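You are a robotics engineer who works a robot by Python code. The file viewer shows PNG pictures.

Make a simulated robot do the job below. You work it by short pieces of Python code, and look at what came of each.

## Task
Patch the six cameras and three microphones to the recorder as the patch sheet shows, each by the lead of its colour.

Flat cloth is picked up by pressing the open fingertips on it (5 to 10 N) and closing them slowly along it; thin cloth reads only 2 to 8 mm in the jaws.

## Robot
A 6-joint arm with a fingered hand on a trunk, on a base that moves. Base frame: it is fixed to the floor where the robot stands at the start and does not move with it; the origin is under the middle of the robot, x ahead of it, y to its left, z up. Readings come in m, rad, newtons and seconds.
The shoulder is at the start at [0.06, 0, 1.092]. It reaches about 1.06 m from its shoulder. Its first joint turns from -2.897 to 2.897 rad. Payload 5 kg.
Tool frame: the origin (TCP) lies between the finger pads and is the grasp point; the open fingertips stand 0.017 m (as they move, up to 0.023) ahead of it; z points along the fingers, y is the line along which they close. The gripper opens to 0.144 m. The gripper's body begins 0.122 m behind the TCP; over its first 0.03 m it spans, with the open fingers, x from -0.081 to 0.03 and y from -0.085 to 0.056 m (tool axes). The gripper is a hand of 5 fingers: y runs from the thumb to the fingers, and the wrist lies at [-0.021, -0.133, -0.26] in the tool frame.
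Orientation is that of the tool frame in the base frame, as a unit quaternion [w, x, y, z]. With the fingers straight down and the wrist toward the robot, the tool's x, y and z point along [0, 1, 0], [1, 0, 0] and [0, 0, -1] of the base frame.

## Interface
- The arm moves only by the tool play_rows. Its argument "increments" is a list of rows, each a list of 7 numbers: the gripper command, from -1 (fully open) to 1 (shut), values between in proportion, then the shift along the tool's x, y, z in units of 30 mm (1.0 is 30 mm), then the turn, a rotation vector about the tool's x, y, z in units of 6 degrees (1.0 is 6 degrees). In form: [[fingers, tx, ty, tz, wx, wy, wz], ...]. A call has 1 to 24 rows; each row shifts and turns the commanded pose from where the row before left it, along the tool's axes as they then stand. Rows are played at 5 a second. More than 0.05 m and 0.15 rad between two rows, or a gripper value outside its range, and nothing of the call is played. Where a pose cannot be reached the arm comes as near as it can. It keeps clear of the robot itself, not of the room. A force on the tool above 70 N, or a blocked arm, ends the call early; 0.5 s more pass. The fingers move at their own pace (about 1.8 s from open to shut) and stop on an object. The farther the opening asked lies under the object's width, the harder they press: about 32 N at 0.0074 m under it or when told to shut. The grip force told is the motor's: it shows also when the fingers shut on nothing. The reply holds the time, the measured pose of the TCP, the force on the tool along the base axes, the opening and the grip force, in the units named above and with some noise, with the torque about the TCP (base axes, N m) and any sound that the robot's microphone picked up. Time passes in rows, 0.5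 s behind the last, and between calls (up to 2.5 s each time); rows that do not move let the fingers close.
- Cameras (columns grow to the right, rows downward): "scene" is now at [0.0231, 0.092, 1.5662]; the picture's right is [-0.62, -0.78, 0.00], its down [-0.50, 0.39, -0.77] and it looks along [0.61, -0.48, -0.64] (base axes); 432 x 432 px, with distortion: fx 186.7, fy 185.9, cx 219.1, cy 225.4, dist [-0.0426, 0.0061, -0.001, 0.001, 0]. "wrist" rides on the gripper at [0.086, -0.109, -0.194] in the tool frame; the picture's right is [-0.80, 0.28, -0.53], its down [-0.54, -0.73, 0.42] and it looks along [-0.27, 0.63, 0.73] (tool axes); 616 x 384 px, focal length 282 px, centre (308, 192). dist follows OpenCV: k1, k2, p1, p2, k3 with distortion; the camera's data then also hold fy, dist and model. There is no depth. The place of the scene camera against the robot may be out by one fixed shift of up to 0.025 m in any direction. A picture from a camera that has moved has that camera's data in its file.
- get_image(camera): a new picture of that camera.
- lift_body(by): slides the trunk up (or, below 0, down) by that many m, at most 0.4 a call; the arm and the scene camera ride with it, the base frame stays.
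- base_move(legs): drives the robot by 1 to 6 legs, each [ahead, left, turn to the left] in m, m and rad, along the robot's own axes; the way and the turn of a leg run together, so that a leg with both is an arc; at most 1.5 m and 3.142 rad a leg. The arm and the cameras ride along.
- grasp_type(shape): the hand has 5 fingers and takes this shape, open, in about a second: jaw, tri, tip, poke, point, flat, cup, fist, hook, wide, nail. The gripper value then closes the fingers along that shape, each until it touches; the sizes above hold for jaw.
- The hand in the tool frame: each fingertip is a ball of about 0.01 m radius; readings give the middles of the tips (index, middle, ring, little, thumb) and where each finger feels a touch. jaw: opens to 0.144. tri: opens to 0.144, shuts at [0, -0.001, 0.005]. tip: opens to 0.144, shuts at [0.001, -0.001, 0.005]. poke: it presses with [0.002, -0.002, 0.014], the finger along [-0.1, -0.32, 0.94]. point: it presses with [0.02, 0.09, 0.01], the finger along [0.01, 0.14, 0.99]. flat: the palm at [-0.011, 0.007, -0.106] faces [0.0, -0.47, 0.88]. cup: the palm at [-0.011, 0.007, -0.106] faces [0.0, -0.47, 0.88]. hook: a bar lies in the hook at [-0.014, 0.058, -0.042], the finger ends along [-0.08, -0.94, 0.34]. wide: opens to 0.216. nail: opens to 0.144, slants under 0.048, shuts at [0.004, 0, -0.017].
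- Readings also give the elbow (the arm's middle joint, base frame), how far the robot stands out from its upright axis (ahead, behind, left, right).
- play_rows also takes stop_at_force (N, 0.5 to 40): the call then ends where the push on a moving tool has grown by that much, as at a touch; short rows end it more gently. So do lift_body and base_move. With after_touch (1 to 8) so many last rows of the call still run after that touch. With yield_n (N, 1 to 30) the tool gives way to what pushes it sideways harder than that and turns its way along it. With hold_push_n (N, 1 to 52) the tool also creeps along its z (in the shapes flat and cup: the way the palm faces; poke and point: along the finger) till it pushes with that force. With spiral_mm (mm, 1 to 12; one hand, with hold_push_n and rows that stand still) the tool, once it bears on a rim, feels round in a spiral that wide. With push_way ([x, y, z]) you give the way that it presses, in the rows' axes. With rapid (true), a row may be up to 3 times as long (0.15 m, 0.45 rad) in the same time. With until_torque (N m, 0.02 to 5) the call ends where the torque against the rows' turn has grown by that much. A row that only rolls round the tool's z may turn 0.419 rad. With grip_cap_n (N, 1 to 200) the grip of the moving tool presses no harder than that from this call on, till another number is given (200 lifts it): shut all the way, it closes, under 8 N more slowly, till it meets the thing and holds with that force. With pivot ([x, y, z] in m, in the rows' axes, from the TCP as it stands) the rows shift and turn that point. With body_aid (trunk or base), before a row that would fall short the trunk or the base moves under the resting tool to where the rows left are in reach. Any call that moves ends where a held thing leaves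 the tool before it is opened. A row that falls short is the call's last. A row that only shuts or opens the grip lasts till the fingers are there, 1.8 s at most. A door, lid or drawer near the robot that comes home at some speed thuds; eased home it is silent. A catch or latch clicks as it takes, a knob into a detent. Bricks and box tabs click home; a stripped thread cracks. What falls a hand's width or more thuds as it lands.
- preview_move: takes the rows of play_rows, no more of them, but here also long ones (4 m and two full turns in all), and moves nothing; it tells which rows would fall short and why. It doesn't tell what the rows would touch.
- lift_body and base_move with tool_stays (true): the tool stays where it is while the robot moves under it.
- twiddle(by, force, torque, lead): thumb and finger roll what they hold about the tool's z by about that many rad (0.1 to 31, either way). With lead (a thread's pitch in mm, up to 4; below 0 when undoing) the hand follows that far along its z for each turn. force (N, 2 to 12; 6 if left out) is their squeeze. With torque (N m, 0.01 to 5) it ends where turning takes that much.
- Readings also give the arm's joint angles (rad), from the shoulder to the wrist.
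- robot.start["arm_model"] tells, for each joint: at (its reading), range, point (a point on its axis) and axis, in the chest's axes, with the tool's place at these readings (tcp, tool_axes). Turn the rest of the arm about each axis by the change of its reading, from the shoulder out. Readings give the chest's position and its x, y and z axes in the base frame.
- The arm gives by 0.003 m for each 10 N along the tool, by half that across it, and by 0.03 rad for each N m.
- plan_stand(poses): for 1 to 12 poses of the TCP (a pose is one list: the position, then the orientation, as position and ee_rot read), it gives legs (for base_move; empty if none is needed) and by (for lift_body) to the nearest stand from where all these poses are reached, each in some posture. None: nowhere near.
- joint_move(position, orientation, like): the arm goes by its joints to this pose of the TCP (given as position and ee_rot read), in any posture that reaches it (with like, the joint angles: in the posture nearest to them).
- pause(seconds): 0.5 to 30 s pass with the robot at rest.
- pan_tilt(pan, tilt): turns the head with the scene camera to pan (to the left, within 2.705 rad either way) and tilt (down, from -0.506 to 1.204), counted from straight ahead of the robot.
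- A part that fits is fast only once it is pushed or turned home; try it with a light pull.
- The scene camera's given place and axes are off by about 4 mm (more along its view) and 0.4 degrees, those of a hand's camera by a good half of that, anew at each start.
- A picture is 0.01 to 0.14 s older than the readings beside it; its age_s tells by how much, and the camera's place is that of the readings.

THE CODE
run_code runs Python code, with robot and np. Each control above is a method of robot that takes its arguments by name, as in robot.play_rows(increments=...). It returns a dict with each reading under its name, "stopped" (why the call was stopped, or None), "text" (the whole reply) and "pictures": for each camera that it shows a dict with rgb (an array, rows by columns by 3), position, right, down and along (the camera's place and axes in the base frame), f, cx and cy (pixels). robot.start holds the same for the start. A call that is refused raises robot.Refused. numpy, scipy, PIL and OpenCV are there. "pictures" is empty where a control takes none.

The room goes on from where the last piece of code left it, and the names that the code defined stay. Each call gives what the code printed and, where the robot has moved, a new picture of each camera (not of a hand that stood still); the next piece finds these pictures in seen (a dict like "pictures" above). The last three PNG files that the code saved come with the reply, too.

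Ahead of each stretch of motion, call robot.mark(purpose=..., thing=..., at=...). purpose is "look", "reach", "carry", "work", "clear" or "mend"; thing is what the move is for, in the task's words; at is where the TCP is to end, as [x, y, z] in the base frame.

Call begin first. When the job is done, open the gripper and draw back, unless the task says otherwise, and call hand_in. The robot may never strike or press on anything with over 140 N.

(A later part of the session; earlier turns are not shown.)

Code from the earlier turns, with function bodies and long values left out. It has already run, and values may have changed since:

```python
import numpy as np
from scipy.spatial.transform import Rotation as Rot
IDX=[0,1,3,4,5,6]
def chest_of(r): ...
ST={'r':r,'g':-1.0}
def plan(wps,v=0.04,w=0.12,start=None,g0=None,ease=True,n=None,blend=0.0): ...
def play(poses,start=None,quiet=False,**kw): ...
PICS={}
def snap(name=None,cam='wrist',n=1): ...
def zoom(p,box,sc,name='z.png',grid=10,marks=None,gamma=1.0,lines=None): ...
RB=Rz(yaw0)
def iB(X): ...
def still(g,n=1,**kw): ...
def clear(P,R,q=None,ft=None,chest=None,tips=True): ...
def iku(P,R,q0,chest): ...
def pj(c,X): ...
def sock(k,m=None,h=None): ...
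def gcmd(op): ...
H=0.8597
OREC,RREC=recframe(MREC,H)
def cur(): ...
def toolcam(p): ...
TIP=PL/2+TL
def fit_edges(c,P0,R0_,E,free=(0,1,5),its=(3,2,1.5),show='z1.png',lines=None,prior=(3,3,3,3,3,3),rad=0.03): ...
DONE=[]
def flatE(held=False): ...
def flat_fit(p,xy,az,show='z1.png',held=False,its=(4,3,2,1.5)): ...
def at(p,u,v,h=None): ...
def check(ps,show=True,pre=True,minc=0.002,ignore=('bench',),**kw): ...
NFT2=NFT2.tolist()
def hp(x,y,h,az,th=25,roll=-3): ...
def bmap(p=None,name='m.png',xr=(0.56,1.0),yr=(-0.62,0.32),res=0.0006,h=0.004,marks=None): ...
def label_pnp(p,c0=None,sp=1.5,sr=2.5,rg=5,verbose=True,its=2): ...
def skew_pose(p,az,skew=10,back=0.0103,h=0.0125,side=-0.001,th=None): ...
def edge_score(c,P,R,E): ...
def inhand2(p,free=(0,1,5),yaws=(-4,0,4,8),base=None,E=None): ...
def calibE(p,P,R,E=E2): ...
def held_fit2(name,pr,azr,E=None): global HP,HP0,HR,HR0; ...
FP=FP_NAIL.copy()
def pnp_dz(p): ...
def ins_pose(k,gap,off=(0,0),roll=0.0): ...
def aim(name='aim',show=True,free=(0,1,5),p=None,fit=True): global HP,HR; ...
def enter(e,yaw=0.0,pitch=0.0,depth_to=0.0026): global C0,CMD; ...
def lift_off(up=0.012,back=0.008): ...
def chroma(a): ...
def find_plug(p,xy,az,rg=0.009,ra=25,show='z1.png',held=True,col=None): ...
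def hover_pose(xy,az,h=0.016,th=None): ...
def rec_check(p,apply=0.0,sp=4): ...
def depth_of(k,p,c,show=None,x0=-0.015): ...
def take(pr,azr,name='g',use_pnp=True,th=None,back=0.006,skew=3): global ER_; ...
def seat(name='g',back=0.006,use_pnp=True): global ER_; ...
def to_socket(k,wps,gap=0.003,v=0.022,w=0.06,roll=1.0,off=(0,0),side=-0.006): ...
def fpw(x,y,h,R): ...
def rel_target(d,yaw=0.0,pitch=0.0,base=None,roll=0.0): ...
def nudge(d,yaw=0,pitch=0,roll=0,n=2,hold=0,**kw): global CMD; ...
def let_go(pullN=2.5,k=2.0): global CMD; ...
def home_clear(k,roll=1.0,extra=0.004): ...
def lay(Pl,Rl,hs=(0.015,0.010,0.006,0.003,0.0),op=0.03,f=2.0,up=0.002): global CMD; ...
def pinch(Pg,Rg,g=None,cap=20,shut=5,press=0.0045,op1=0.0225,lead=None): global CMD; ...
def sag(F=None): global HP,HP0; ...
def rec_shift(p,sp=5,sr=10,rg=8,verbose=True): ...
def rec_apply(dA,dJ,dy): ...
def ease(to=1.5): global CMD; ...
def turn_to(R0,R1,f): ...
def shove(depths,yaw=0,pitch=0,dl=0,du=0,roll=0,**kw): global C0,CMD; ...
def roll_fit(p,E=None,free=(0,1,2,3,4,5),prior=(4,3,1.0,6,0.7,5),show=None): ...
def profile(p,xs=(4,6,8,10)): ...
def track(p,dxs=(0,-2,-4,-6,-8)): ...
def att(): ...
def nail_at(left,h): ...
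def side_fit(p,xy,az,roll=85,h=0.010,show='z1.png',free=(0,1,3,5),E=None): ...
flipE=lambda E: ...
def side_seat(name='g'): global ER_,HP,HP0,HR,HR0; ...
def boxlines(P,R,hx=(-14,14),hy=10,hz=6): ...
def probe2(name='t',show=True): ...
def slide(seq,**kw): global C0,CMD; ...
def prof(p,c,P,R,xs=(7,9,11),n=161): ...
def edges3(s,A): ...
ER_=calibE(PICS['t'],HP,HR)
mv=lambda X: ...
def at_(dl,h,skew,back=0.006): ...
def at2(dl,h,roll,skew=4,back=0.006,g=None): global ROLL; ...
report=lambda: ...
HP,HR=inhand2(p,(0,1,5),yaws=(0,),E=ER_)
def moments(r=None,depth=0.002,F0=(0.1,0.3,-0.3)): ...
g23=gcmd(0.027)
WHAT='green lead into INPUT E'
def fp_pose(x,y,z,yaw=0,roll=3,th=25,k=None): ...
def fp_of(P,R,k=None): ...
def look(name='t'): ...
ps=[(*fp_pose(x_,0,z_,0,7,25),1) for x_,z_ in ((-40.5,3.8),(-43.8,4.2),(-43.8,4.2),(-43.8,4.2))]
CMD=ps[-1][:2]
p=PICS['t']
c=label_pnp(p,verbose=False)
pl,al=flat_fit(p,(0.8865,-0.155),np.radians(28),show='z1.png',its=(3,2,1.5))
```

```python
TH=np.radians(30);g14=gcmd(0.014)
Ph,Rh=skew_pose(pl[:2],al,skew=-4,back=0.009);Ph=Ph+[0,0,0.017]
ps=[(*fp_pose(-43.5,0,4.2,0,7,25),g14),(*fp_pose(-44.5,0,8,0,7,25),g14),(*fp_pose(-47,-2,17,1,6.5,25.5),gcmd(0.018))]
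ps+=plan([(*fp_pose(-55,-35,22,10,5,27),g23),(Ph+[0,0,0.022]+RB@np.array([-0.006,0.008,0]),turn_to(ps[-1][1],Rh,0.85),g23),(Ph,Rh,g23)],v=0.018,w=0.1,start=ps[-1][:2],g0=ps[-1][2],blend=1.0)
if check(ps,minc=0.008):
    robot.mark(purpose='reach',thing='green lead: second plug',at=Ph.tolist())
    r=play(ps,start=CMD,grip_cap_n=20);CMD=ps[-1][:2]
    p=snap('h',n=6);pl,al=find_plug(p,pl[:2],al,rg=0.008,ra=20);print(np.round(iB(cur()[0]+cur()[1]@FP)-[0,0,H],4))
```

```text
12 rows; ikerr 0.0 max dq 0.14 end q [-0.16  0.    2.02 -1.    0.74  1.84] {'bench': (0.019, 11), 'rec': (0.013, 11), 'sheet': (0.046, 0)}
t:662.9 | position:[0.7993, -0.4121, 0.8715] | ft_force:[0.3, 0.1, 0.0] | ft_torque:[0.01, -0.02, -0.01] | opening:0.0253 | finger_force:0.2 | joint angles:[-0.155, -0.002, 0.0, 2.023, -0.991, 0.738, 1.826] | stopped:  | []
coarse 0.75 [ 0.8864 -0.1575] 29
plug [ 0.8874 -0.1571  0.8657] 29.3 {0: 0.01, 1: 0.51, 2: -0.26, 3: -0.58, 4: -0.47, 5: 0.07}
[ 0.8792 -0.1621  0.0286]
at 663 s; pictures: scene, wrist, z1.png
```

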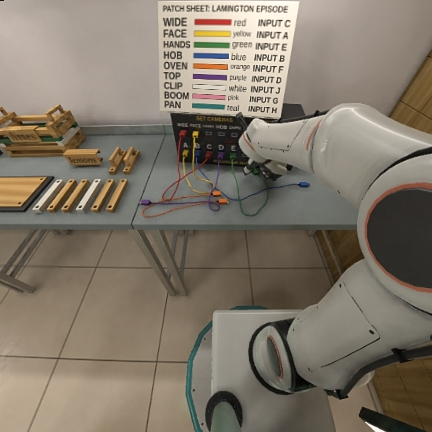

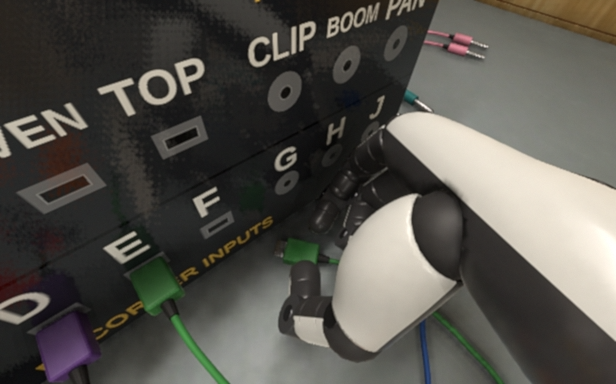

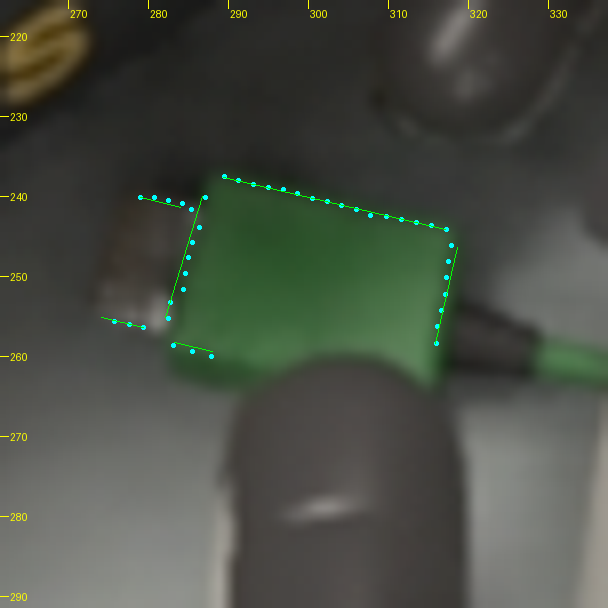

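```python
Pg,Rg=skew_pose(pl[:2],al,skew=-3,back=0.0102)
robot.mark(purpose='reach',thing='green lead: second plug',at=Pg.tolist())
if pinch(Pg,Rg,g=g23,press=0.0028,op1=0.0235):
    ease();seat('g',back=0.0102);c0=toolcam(PICS['g'])
    zoom(c0,(260,210,340,275),9,'z1.png',gamma=0.6,lines=[pj(c0,HP+np.array([e_[0],e_[1]])*1e-3@HR.T) for e_ in ER_])
```

```text
down: F [-1.0, 2.7, 5.3] z 0.8552 [[-0.0027, 0.0262, -0.0095], None, None, None, None]
t:666.5 | position:[0.7968, -0.4157, 0.855] | ft_force:[-0.3, -0.8, 3.5] | mean force:[0.06, -0.89, 4.44] | ft_torque:[-0.09, -0.01, 0.02] | opening:0.0164 | finger_force:20.3 | joint angles:[-0.147, 0.01, 0.0, 2.056, -1.021, 0.686, 1.873] | stopped:  | ['touch: [[0.0016, 0.0129, -0.0139], -, -, -, [0.0033, -0.0096, -0.0164]]']
tool [0.0046, 0.0179, -0.0171] [0.0039, -0.0176, -0.0189]
eased to [0.52, -0.58, 2.35] 0.0161 19.8 [[0.0022, 0.0118, -0.0139], None, None, None, [0.0022, -0.0084, -0.0177]]
held [12.98  0.92 -7.08] [-0.   0.   4.7] {0: -0.05, 1: 0.4, 2: -0.15, 3: 0.14, 4: -0.8, 5: 0.21, 6: -0.06} finger mid [ 0.6 -0.7  1.5]
pnp: plug too high by 0.51 tilt [-0.2  0.1 36.8]
held now [13.1 -0.3 -7.4]
at 667 s; pictures: scene, wrist, z1.png
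```

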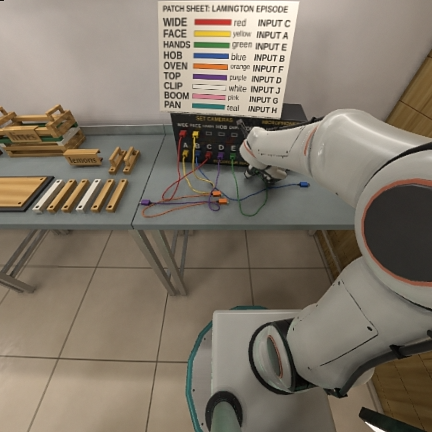

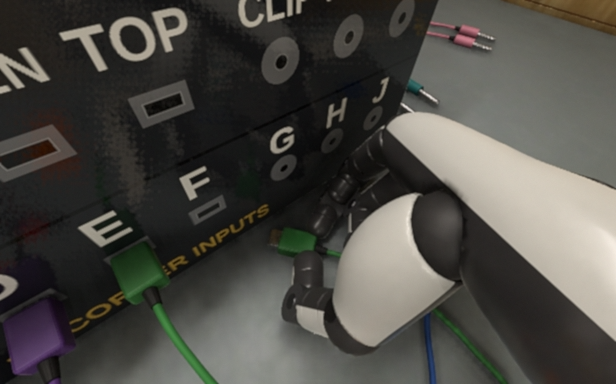

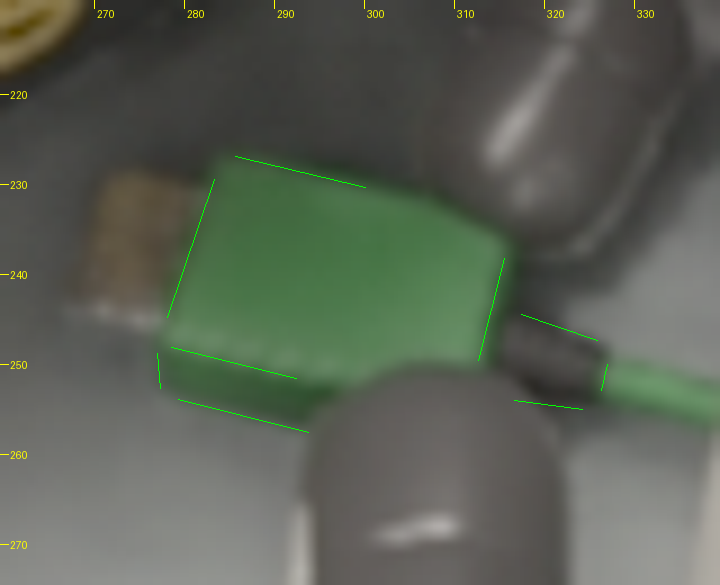

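```python
Pw,Rw=CMD;Pp=iB(Pw+Rw@HP);ap=Rot.from_matrix(RB.T@Rw@HR).as_rotvec()[2];print(Pp,np.degrees(ap))
Pg,Rg=skew_pose(Pp[:2],ap,skew=-1,back=0.0085);g1=gcmd(0.0245);print({k:round(v,3) for k,v in clear(Pg,Rg,ft=NFT2).items() if v<0.04},np.round(RB.T@(Pg+Rg@FP-Pw-Rw@FP)*1000,1))
ps=[(Pw+[0,0,0.0008],Rw,g1),(Pg+[0,0,0.0002],Rg,g1),(Pg-[0,0,0.002],Rg,g1),(Pg-[0,0,0.0028],Rg,g1)]
robot.mark(purpose='mend',thing='green lead: take the plug farther forward',at=Pg.tolist())
r=play(ps,start=CMD,quiet=True);CMD=ps[-1][:2];print(r['ft_force'],r.get('touch'))
r=still(1.0,4);ease();seat('g',back=0.009);c0=toolcam(PICS['g'])
zoom(c0,(260,210,340,275),9,'z1.png',gamma=0.6,lines=[pj(c0,HP+np.array([e_[0],e_[1]])*1e-3@HR.T) for e_ in ER_])
```

```text
[ 0.89048823 -0.15680416  0.86308755] 29.28078105583157
{'bench': 0.001, 'rec': 0.008} [4.6 1.1 1.7]
[-0.5, -1.3, 3.4] [[-0.004, 0.0262, -0.0087], None, None, None, None]
t:670.4 | position:[0.8027, -0.4147, 0.8543] | ft_force:[-0.6, -0.9, 5.0] | mean force:[0.02, -1.14, 4.15] | ft_torque:[-0.09, -0.02, 0.0] | opening:0.0164 | finger_force:19.9 | joint angles:[-0.131, 0.014, 0.0, 2.053, -0.984, 0.641, 1.826] | stopped:  | ['touch: [[0.0011, 0.0134, -0.0131], -, -, -, [0.0023, -0.0086, -0.0177]]']
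eased to [0.14, -1.55, 3.33] 0.0161 19.8 [[0.0009, 0.0129, -0.0139], None, None, None, [0.002, -0.0093, -0.0173]]
held [ 7.73  0.43 -6.69] [-0.  -0.   1.1] {0: -0.2, 1: 0.29, 2: -0.07, 3: 0.21, 4: -0.27, 5: -0.48, 6: -0.01} finger mid [ 0.3 -0.7  1. ]
pnp: plug too high by 1.11 tilt [-0.2 -0.1 35.5]
held now [ 7.8 -0.1 -7.5]
at 671 s; pictures: scene, wrist, z1.png
```

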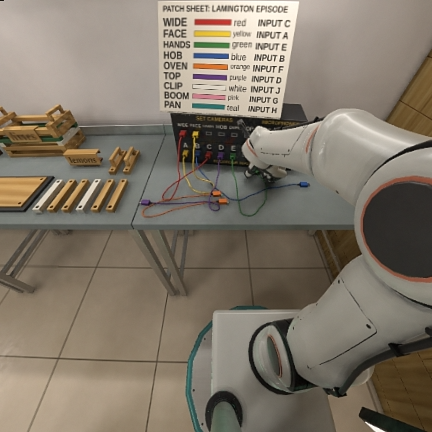

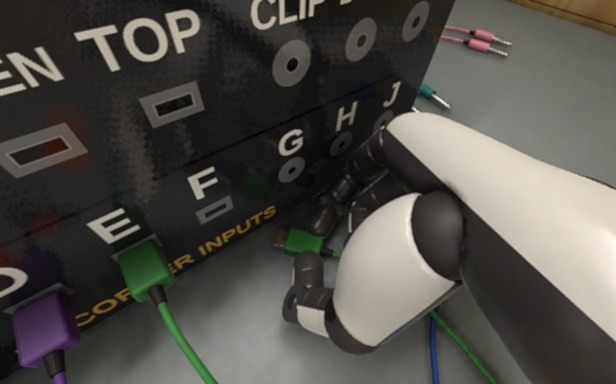

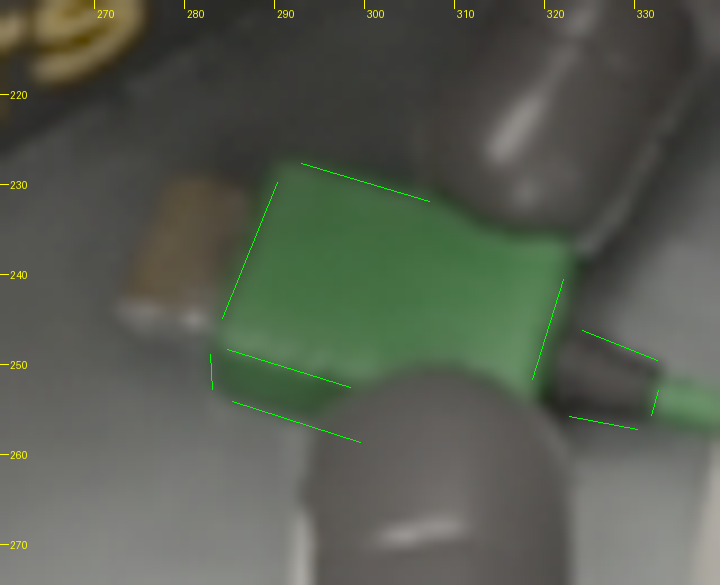

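```python
sag();KK='HANDS';WHAT='green lead into HANDS'
def to_socket2(k,wps,gap=0.005,v=0.022,w=0.07,roll=0.5,pitch=1.5,yaw=0.0,side=-0.006,lift=(0,0)):
    Pi,Ri=ins_pose(k,gap,roll=roll);Pi,Ri=rel_target([0,0,0],np.radians(yaw),np.radians(pitch),(Pi,Ri));P0,R0=CMD;L=RB@np.array([lift[0],lift[1],0])
    ps=[(P0+[0,0,0.005],R0,1),(P0+[0,0,0.012]+L*0.25,R0,1)]
    ps+=plan([(P0+[0,0,0.03]+L,R0,1)]+[(P,Ri if R is None else R,1) for P,R in wps]+[(Pi-RREC[:,0]*0.024+RREC[:,1]*side+[0,0,0.008],Ri,1),(Pi-RREC[:,0]*0.008+[0,0,0.002],Ri,1)],v=v,w=w,start=ps[-1][:2],g0=1,blend=1.0)
    return ps+[(Pi-RREC[:,0]*0.003+[0,0,0.0003],Ri,1),(Pi,Ri,1),(Pi,Ri,1)]
ps=to_socket2('HANDS',[hp(0.85,-0.14,0.09,12,30,3),hp(0.85,-0.05,0.145,-2,30,3)],lift=(-0.012,0))
home_clear('HANDS')
if check(ps,minc=0.005):
    robot.mark(purpose='carry',thing=WHAT,at=ps[-1][0].tolist())
    r=play(ps,start=CMD);CMD=ps[-1][:2];e,ang=aim()
```

```text
at home HANDS {'rec': 0.007, 'sheet': 0.024} 3.4152254227330985e-09
22 rows; ikerr 0.0 max dq 0.11 end q [-0.6   0.52  1.05 -1.42  2.03  1.76] {'bench': (0.005, 0), 'rec': (0.008, 0), 'sheet': (0.039, 21)}
t:675.8 | position:[0.8891, -0.2426, 0.9847] | ft_force:[-0.7, 1.3, -0.6] | ft_torque:[-0.03, 0.01, 0.0] | opening:0.015 | finger_force:9.2 | joint angles:[-0.595, 0.51, 0.0, 1.065, -1.412, 2.012, 1.766] | stopped:  | ['touch: [[0.0024, 0.0103, -0.0152], -, -, -, [0.003, -0.0095, -0.0164]]']
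in hand [0.7 0.5 0. ] [-0.  -2.8  0.2] {0: -0.12, 1: 0.31, 2: -0.25, 3: -0.29, 4: -0.21, 5: -0.56, 6: 0.29, 7: 0.24, 8: -0.1} score [32.9]
in hand [0.6 0.4 0. ] [ 0.  -0.  -0.8] {0: -0.13, 1: 0.37, 2: -0.19, 3: -0.25, 4: -0.31, 5: -0.66, 6: 0.18, 7: 0.23, 8: -0.25} score [32.7, 31.9]
tip [-5.   1.2 -0.7] ang [ 0.1  1.4 -0.4] | by reading [-5.   0.5 -1.7] | by cmd [-4.4  0.1 -0. ] F [-1.2  0.9 -0.6] op 0.015 thumb x 0.0035
at 676 s; pictures: scene, wrist, z2.png
```

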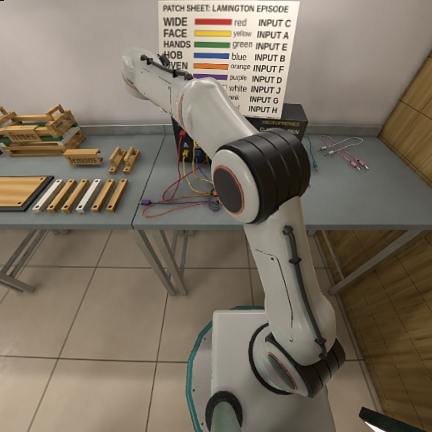

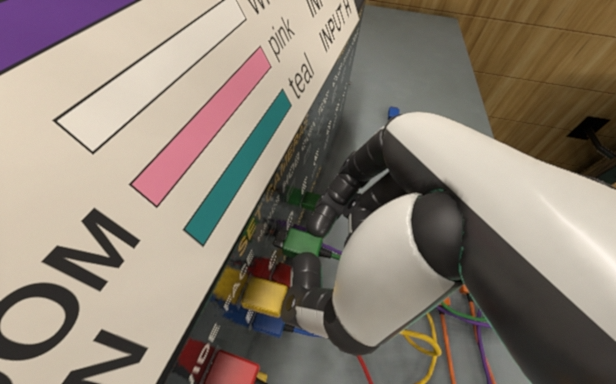

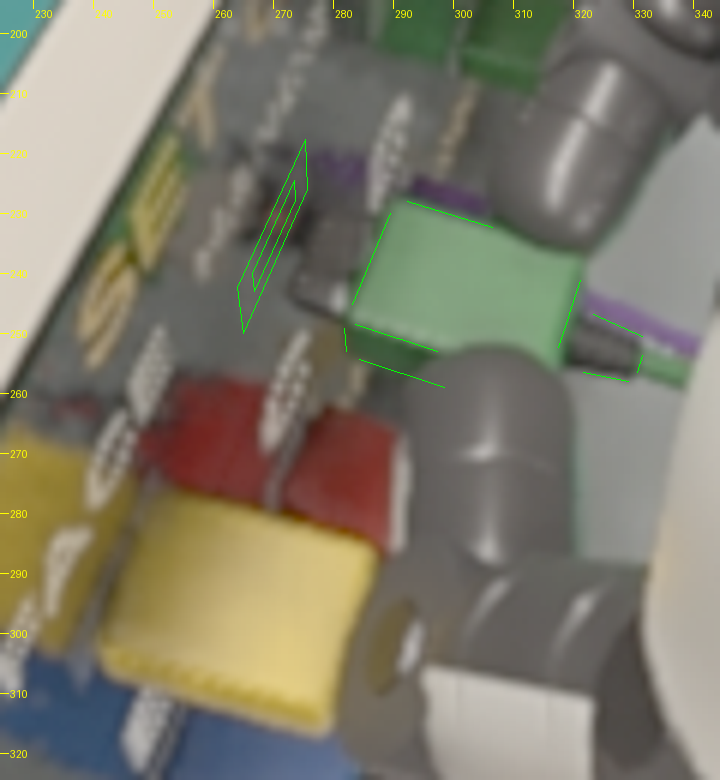

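```python
o=enter(np.array([-5.0,1.5,-0.7])*1e-3,yaw=np.radians(-0.5),depth_to=0.0032);moments(depth=0.001)
```

```text
F [-3.8 -1.4  0.2] tip [1.  1.2 0.4] yaw 1.0 FP [-30.1   0.5   9.1] read [-29.8  -0.6   8.4] | slip [-0.  -0.2  0. ] 1.8 (34) thumb x 0.0027 T [ 0.06 -0.05 -0.02] [] 
   moments at the slot [ 0.042 -0.007  0.023]
at 678 s; pictures: scene, wrist, z1.png
```

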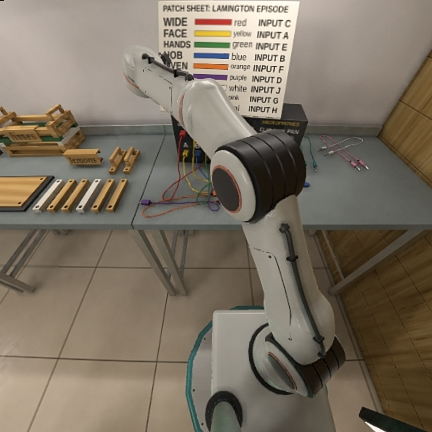

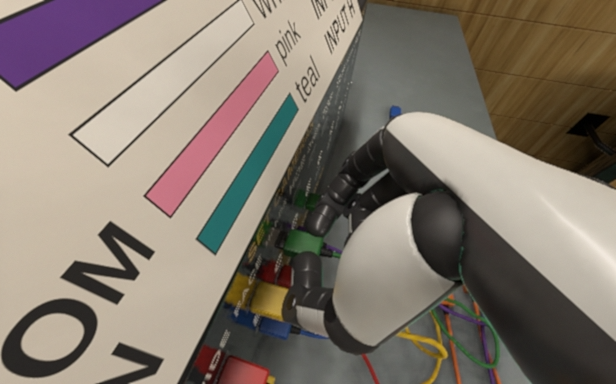

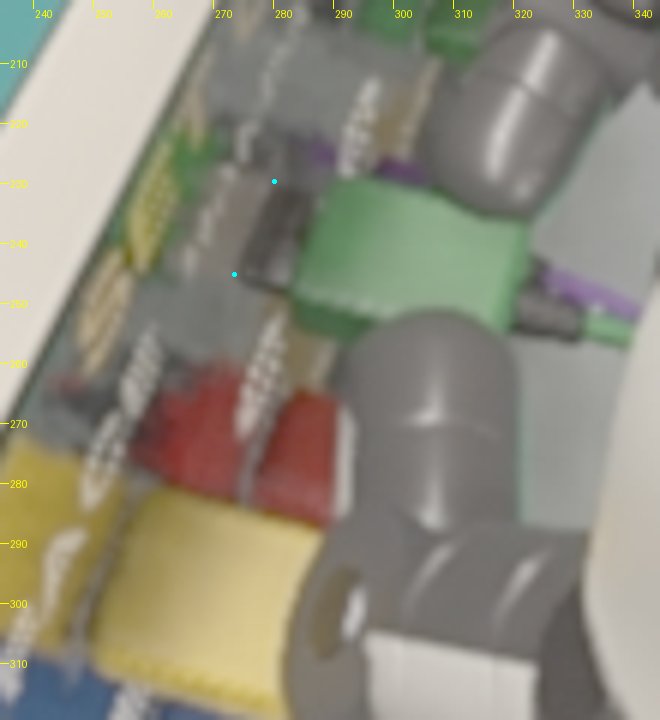

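```python
o=slide([(3.4,-0.6,0,-0.3,0,0),(4.2,-1.1,0,-0.7,0,0.3),(5.3,-1.3,-0.1,-1.1,0,-0.3),(6.4,-1.4,-0.2,-1.5,0,0.3),(7,-1.4,-0.3,-1.6,0,0),(7,-1.4,-0.3,-1.6,0,0),(7,-1.4,-0.3,-1.6,0,0)],grip_cap_n=22);moments(depth=0.002)
```

```text
F [-7.  -1.9  0.6] tip [2.3 1.1 1.4] yaw 3.6 FP [-28.   -0.5  10. ] read [-27.5  -1.    9.5] | slip [-0.9 -0.  -0. ] 6.4 (35) thumb x 0.0023 T [ 0.03 -0.05 -0.03] [] 
   grip 22.0 0.015 [0.0057, 0.0186, -0.0166] [0.0023, -0.0175, -0.0176]
   moments at the slot [0.007 0.025 0.021]
at 679 s; pictures: scene, wrist, z1.png
```

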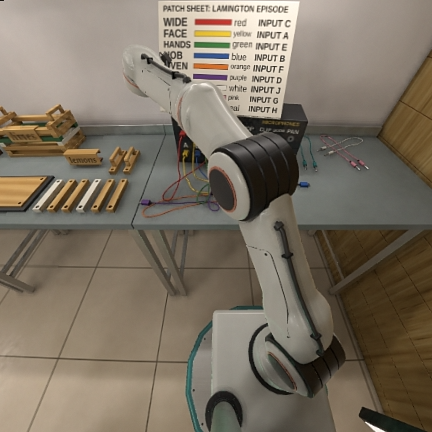

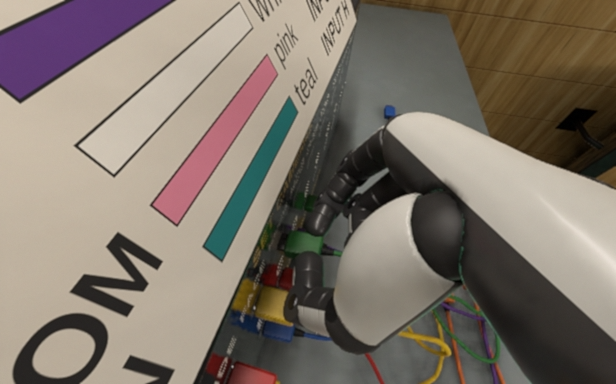

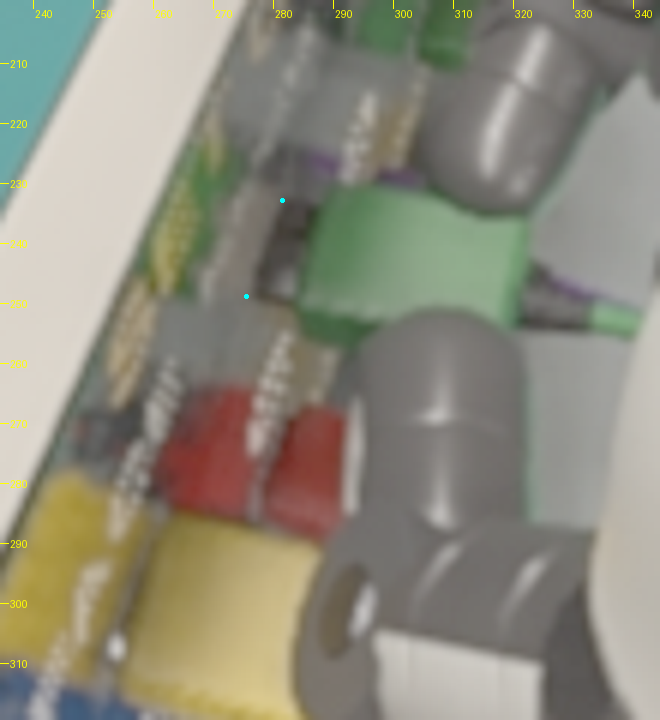

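```python
o=slide([(7.2,-0.3,-0.3,-1.0,0,-0.3),(7.6,-0.6,-0.6,-2.0,0,0.5),(8.2,-0.9,-0.9,-3,0,-0.5),(8.8,-1.0,-1.1,-3.3,0,0.5),(9.2,-1.0,-1.1,-3.3,0,-0.4),(9.2,-1.0,-1.1,-3.3,0,0),(9.2,-1.0,-1.1,-3.3,0,0),(9.2,-1.0,-1.1,-3.3,0,0)],grip_cap_n=24);moments(depth=0.002)
```

```text
F [-13.2  -1.9   0.7] tip [2.1 0.8 1.4] yaw 0.5 FP [-27.    0.7   9.8] read [-25.9  -0.4   9.1] | slip [-2.  0. -0.] 6.3 (36) thumb x 0.0022 T [ 0.03 -0.14  0.02] [] 
   grip 24.1 0.0163 [0.0038, 0.0181, -0.0174] [0.0022, -0.0182, -0.0187]
   moments at the slot [ 0.012 -0.011  0.056]
at 681 s; pictures: scene, wrist, z1.png
```

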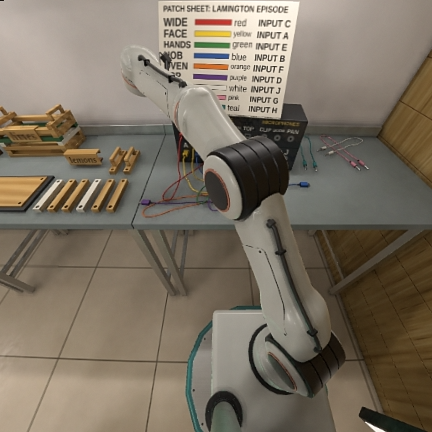

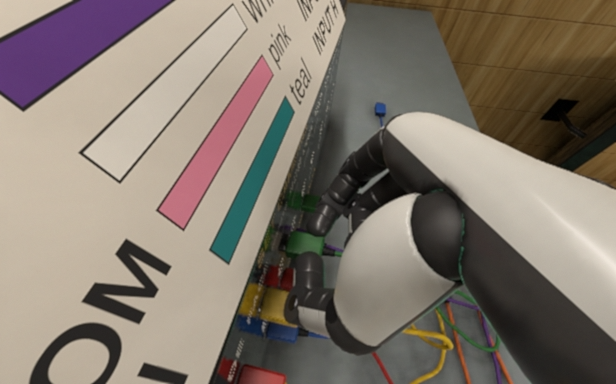

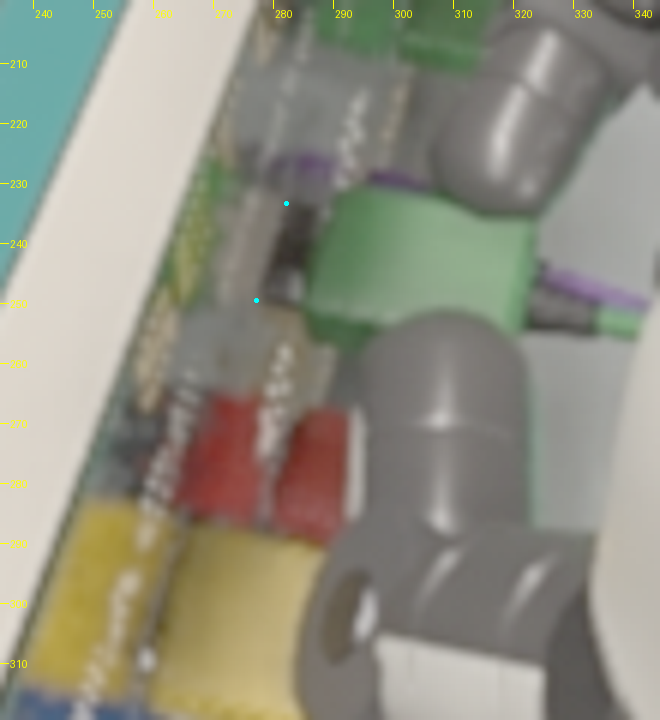

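```python
o=slide([(8.3,-0.3,-0.7,0,0,0.2),(8.0,-0.5,-1.4,0,0,0.5),(8.2,-0.5,-2.0,0,0,0.0),(8.6,-0.5,-2.3,0,0,0.6),(9,-0.5,-2.3,0,0,0.3),(9,-0.5,-2.3,0,0,0.3),(9,-0.5,-2.3,0,0,0.3)]);moments(depth=0.002);Pn,Rn=att()
```

```text
F [-12.   -0.8   3.8] tip [ 2.3  0.1 -0.1] yaw -1.2 FP [-27.2   0.7   8.3] read [-26.5   0.1   7.5] | slip [-1.8 -0.  -0. ] 4.5 (36) thumb x 0.0022 T [-0.03 -0.16  0.02] [] 
   grip 24.1 0.0163 [0.0038, 0.0181, -0.0174] [0.0022, -0.0182, -0.0187]
   moments at the slot [-0.034  0.043  0.053]
  fit [-1.3  0.6  0.3] [ 0.9 -0.8  4.1] {0: 0.04, 1: 0.16, 2: -0.04, 3: 0.07, 4: -0.09, 5: -0.68, 6: 0.13, 7: 0.04, 8: 0.38} 36.2
   plug vs slot [ 1.8  0.1 -0.8] hand [ 0.9  1.  -4.9]
at 682 s; pictures: scene, wrist, z1.png
```

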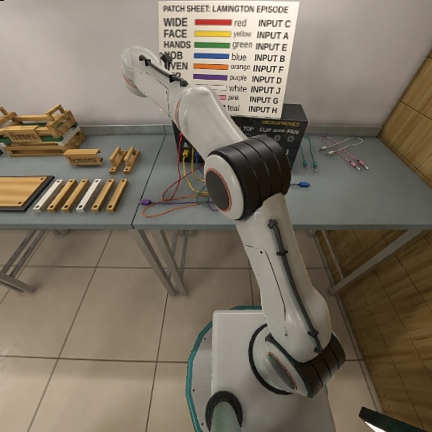

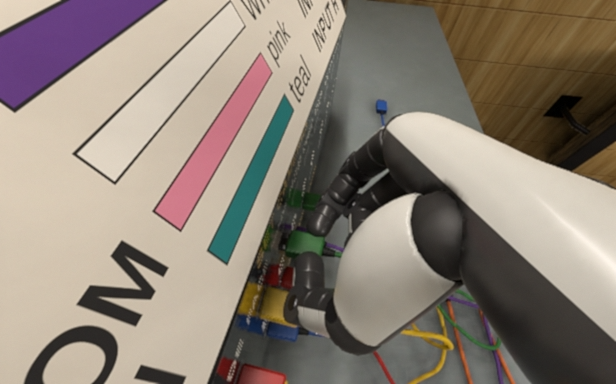

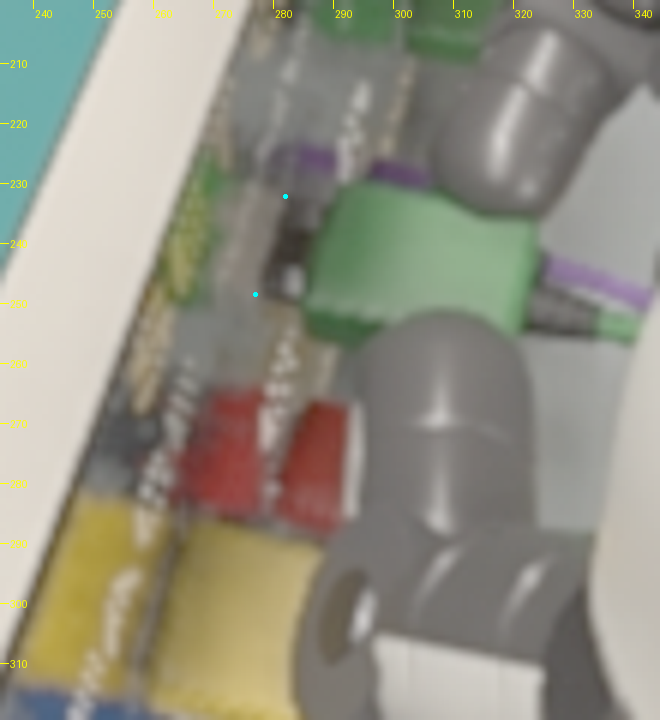

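```python
o=slide([(9,0,0.4,0.3,0,-0.8),(9,0,0.8,0.6,0,-1.6),(9,0,1.1,0.9,0,-2.4),(9.2,0,1.2,1.0,0,-3.0),(9.2,0,1.2,1.0,0,-2.5),(9.2,0,1.2,1.0,0,-2.5),(9.2,0,1.2,1.0,0,-2.5)]);moments(depth=0.002);Pn,Rn=att()
```

```text
F [-10.8   1.3   2.9] tip [3.2 0.6 1.1] yaw 0.6 FP [-26.1   0.4   9.5] read [-25.5  -0.8   8.8] | slip [-1.9  0.3  0. ] 5.7 (32) thumb x 0.0022 T [ 0.03 -0.12  0.05] [] 
   grip 24.2 0.0155 [0.0038, 0.0181, -0.0174] [0.0022, -0.0182, -0.0187]
   moments at the slot [0.034 0.039 0.008]
  fit [-0.9 -0.3 -2.4] [0.7 7.7 1.4] {0: -0.01, 1: 0.03, 2: -0.04, 3: -0.03, 4: 0.07, 5: -0.39, 6: 0.15, 7: -0.09, 8: 0.59} 35.8
   plug vs slot [-0.7  8.7 -3. ] hand [-1.8  1.  -4.3]
at 684 s; pictures: scene, wrist, z1.png
```

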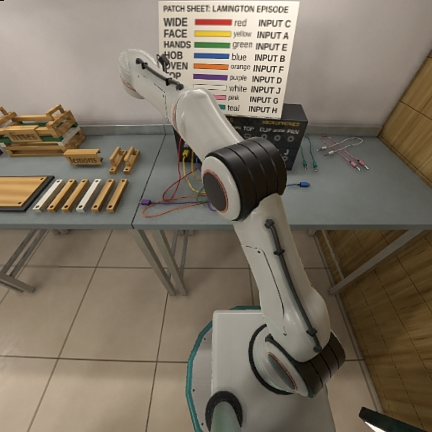

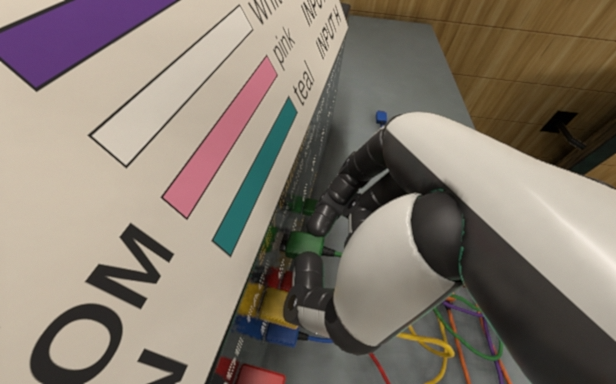

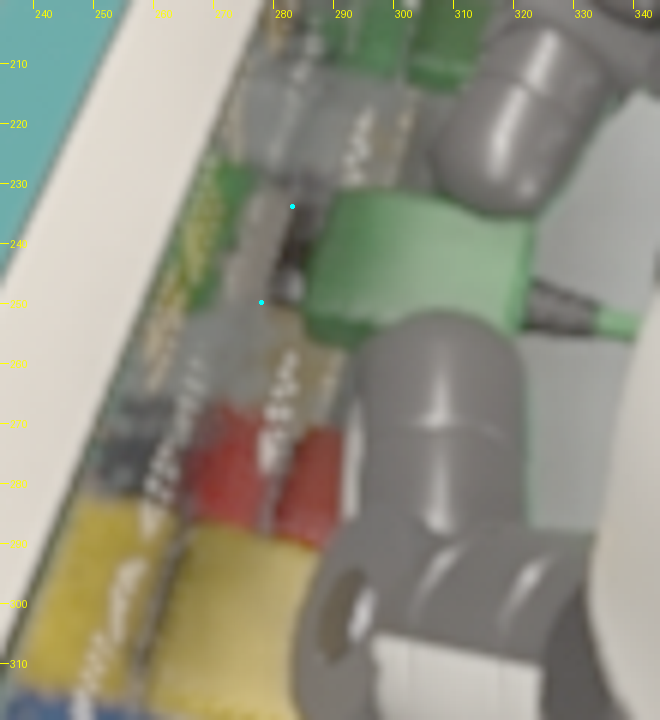

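```python
o=slide([(9.6,0.2,0.1,0,0,-0.6),(10,0.3,0.2,0,0,-1.3),(10.3,0.4,0.1,0,0,-0.5),(10.5,0.4,0.1,0,0,-1.6),(10.5,0.4,0.1,0,0,-0.9),(10.5,0.4,0.1,0,0,-0.9),(10.5,0.4,0.1,0,0,-0.9)]);moments(depth=0.002);print('cmd',fp_of(*CMD),'read',fp_of(*cur()))
```

```text
F [-9.3 -0.1  3.3] tip [4.7 0.4 1.4] yaw -0.6 FP [-25.8   1.    9.8] read [-25.7  -0.    8.9] | slip [-0.8  0.1 -0. ] 4.1 (31) thumb x 0.0034 T [ 0.09 -0.12  0.05] [] 
   grip 23.6 0.0155 [0.0038, 0.0181, -0.0174] [0.0034, -0.0179, -0.0176]
   moments at the slot [0.081 0.029 0.045]
cmd (array([-20. ,  -1.1,   6.8]), array([-3.9,  0.4, 28.8])) read (array([-26.5,   0.9,   9.6]), array([-3.4,  0.5, 29.1]))
at 685 s; pictures: scene, wrist, z1.png
```

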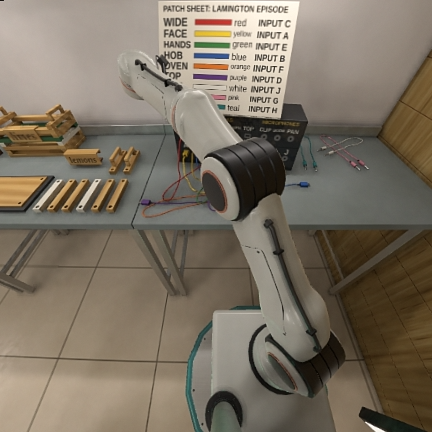

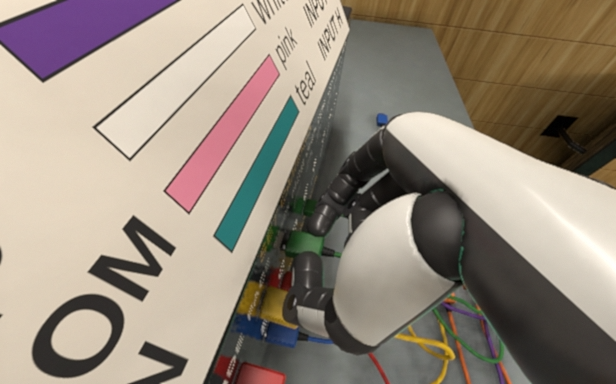

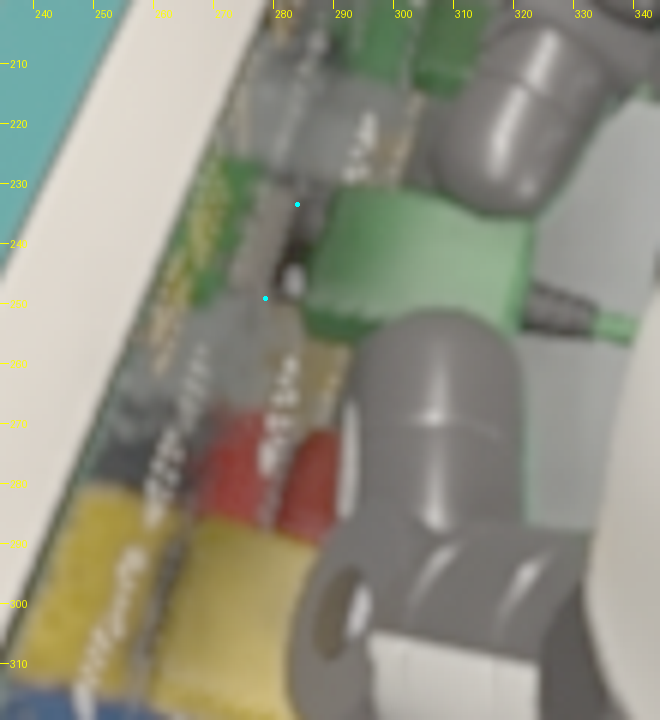

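```python
def step_behind(depth,F,th=None,cap=5):
    global CMD
    (x,y,z),(yw,rl,t0)=fp_of(*CMD);th=th or t0;go=gcmd(0.025);u=F/2.0;xb=-(47-depth)-7.3
    ps=[(*fp_pose(x-u*0.5,y,z+u*0.15,yw,rl,t0),1),(*fp_pose(x-u,y,z+u*0.3+0.3,yw,rl,t0),1),(*fp_pose(x-u,y,z+u*0.3+0.8,yw,rl,t0),go),(*fp_pose(x-u-0.7,y*0.8,z+u*0.3+2,yw*0.9,rl+1.5,t0),go)]
    x1=x-u-0.7;z1=z+u*0.3+2
    ps+=[(*fp_pose(x1-4,y*0.5,z1+0.7,yw*0.6,(rl+1.5+7)/2,th),go),(*fp_pose(x1-12,0,z1+0.3,yw*0.3,6.5,th),go),(*fp_pose(xb+4,0,8.5,0,7,th),go),(*fp_pose(xb+0.5,0,6,0,7,th),gcmd(0.018)),(*fp_pose(xb,0,4.5,0,7,th),gcmd(0.008)),(*fp_pose(xb,0,4.5,0,7,th),gcmd(0.002)),(*fp_pose(xb+1,0,4.5,0,7,th),1),(*fp_pose(xb+3.5,0,4.5,0,7,th),1),(*fp_pose(xb+3.5,0,4.5,0,7,th),1),(*fp_pose(xb+3.5,0,4.5,0,7,th),1)]
    robot.mark(purpose='work',thing=WHAT+': step behind the plug to press it home',at=ps[-1][0].tolist())
    r=play(ps[:2],start=CMD,quiet=True);r=play(ps[2:],start=ps[1][:2],grip_cap_n=cap,quiet=True);CMD=ps[-1][:2];look()
def press(xs,y=0,cap=18):
    global CMD
    (x,y0,z),(yw,rl,th)=fp_of(*CMD)
    ps=[(*fp_pose(x_,y0+y,z-0.1*(x_-x),yw,rl,th),1) for x_ in list(xs)+[xs[-1]]*2]
    robot.mark(purpose='work',thing=WHAT+': press home',at=ps[-1][0].tolist())
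    r=play(ps,start=CMD,grip_cap_n=cap,quiet=True);CMD=ps[-1][:2];look();return 'snap' in r['text']
step_behind(4.2,9.3,th=30)
```

```text
F [-4.5 -0.2 -0.1] tip [3.9 0.1 0. ] yaw -6.2 20 FP [-50.3   1.7   3.5] read [-49.2   2.7   3.6] [[0.0083, -0.0002, -0.012], None, None, None, [0.0089, -0.006, -0.0123]] 0.0001 5.7 []
at 690 s; pictures: scene, wrist, z1.png
```

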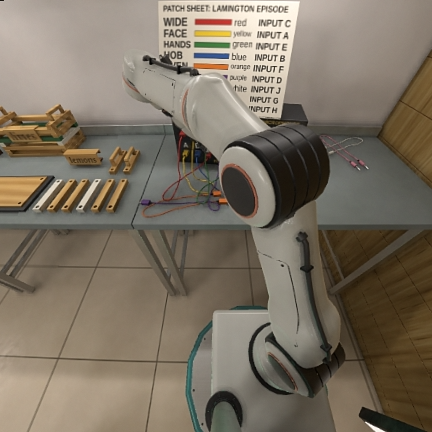

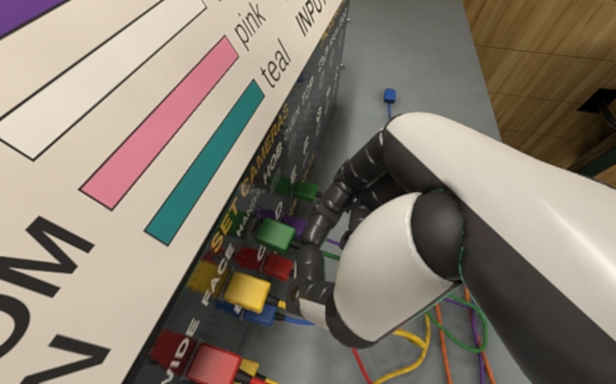

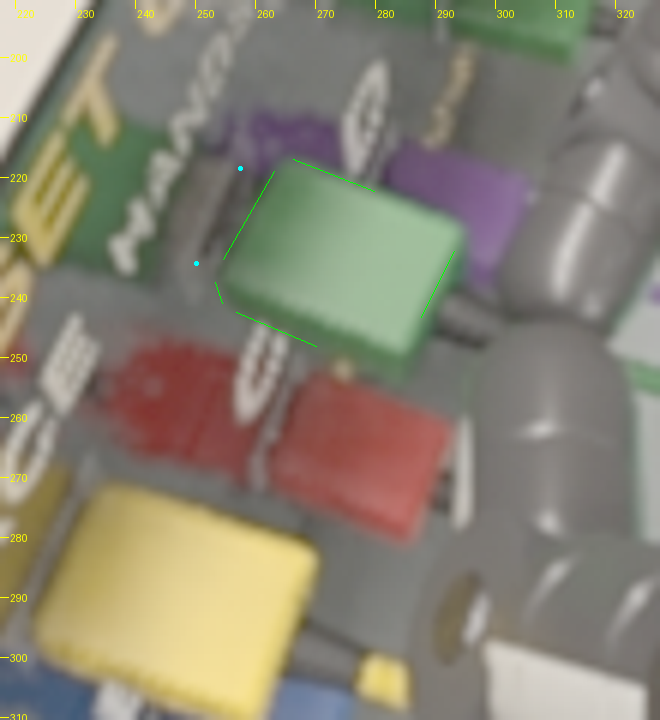

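```python
(x,y,z),(yw,rl,th)=fp_of(*CMD);print(x,y,z)
ps=[(*fp_pose(x_,y_,z_,0,7,30),1) for x_,y_,z_ in ((-47.2,-1.5,4.5),(-47.2,-3,4.5),(-46.2,-3.8,4.4),(-44.5,-3.8,4.2),(-42.8,-3.6,4.0),(-42.8,-3.6,4.0),(-42.8,-3.6,4.0))]
robot.mark(purpose='work',thing=WHAT+': press home',at=ps[-1][0].tolist())
r=play(ps,start=CMD,grip_cap_n=18,quiet=True);CMD=ps[-1][:2];look();moments(depth=0.003)
```

```text
-46.6 -0.0 4.5
F [-9.6  0.9 -0.2] tip [ 4.4 -0.5  0. ] yaw -4.4 21 FP [-48.4  -2.    4. ] read [-47.9  -2.8   2.8] [[0.0074, -0.0007, -0.0121], None, None, None, [0.0071, -0.0065, -0.0118]] 0.0001 5.1 []
   moments at the slot [ 0.016 -0.033 -0.025]
at 694 s; pictures: scene, wrist, z1.png
```

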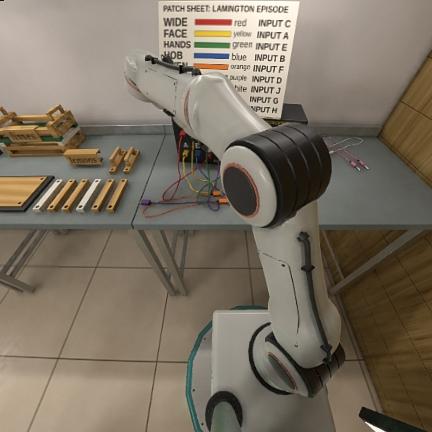

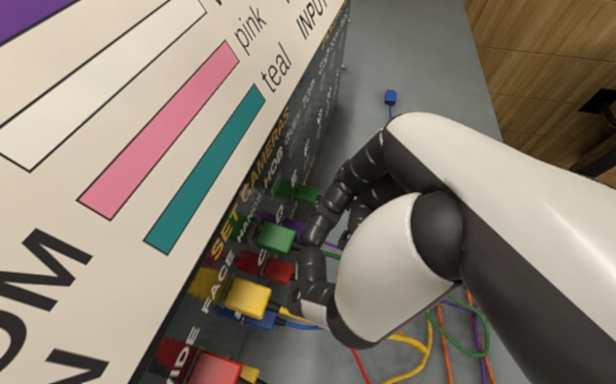

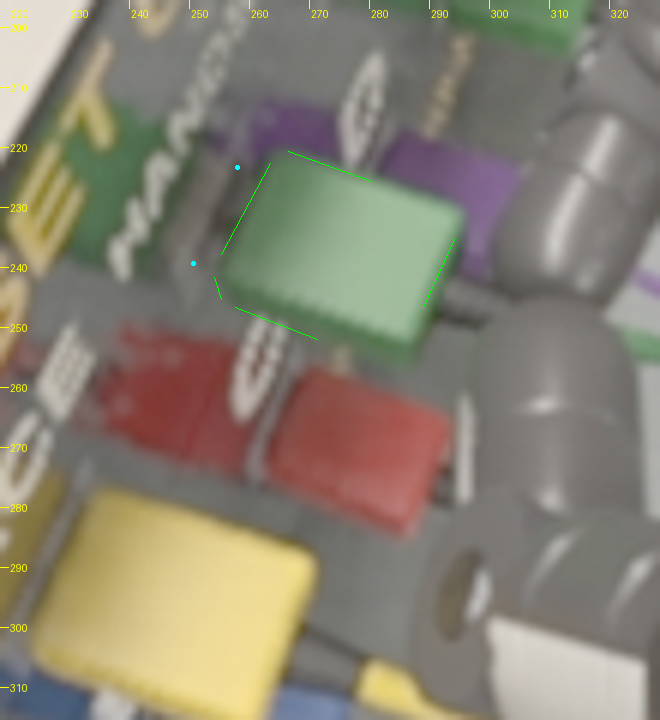

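```python
ps=[(*fp_pose(x_,y_,z_,0,7,30),1) for x_,y_,z_ in ((-43.4,-3.7,5.2),(-43.2,-3.8,6.4),(-42.3,-3.8,7),(-41.3,-3.8,7),(-41.3,-3.8,7),(-41.3,-3.8,7))]
r=play(ps,start=CMD,quiet=True);CMD=ps[-1][:2];look();moments(depth=0.003)
```

```text
F [-11.4   0.2   0.4] tip [ 5.8 -0.1  0. ] yaw -2.0 18 FP [-47.3  -1.9   7.6] read [-46.4  -1.8   6.4] [[0.006, -0.0012, -0.0133], None, None, None, [0.0072, -0.0063, -0.0131]] 0.0001 5.3 []
   moments at the slot [-0.007  0.002  0.009]
at 698 s; pictures: scene, wrist, z1.png
```

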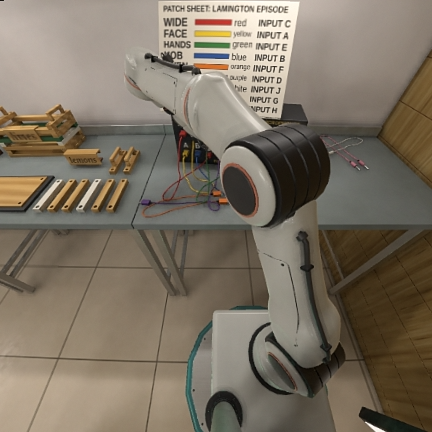

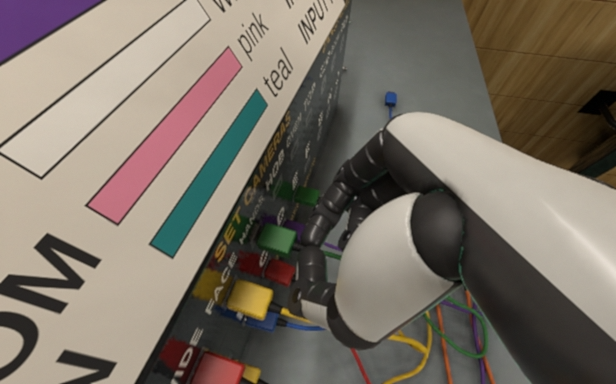

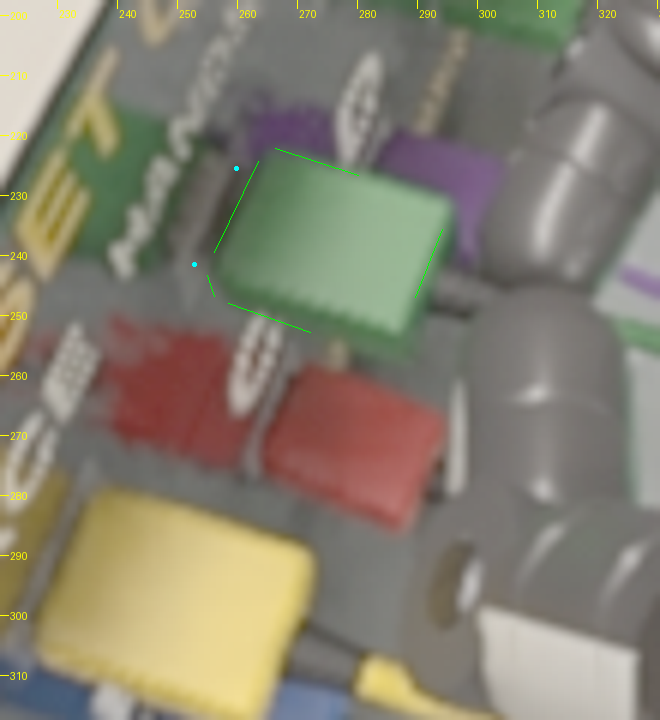

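```python
s_=press([-40,-38.7,-37.6],y=-0.6)
```

```text
F [-11.4   0.2  -0.2] tip [ 8.2 -0.1  0. ] yaw -0.2 22 FP [-43.3  -3.1   7.7] read [-42.5  -4.3   7.6] [[0.0052, -0.0019, -0.013], None, None, None, [0.0053, -0.0062, -0.0129]] 0.0001 4.7 []
at 699 s; pictures: scene, wrist, z1.png
```

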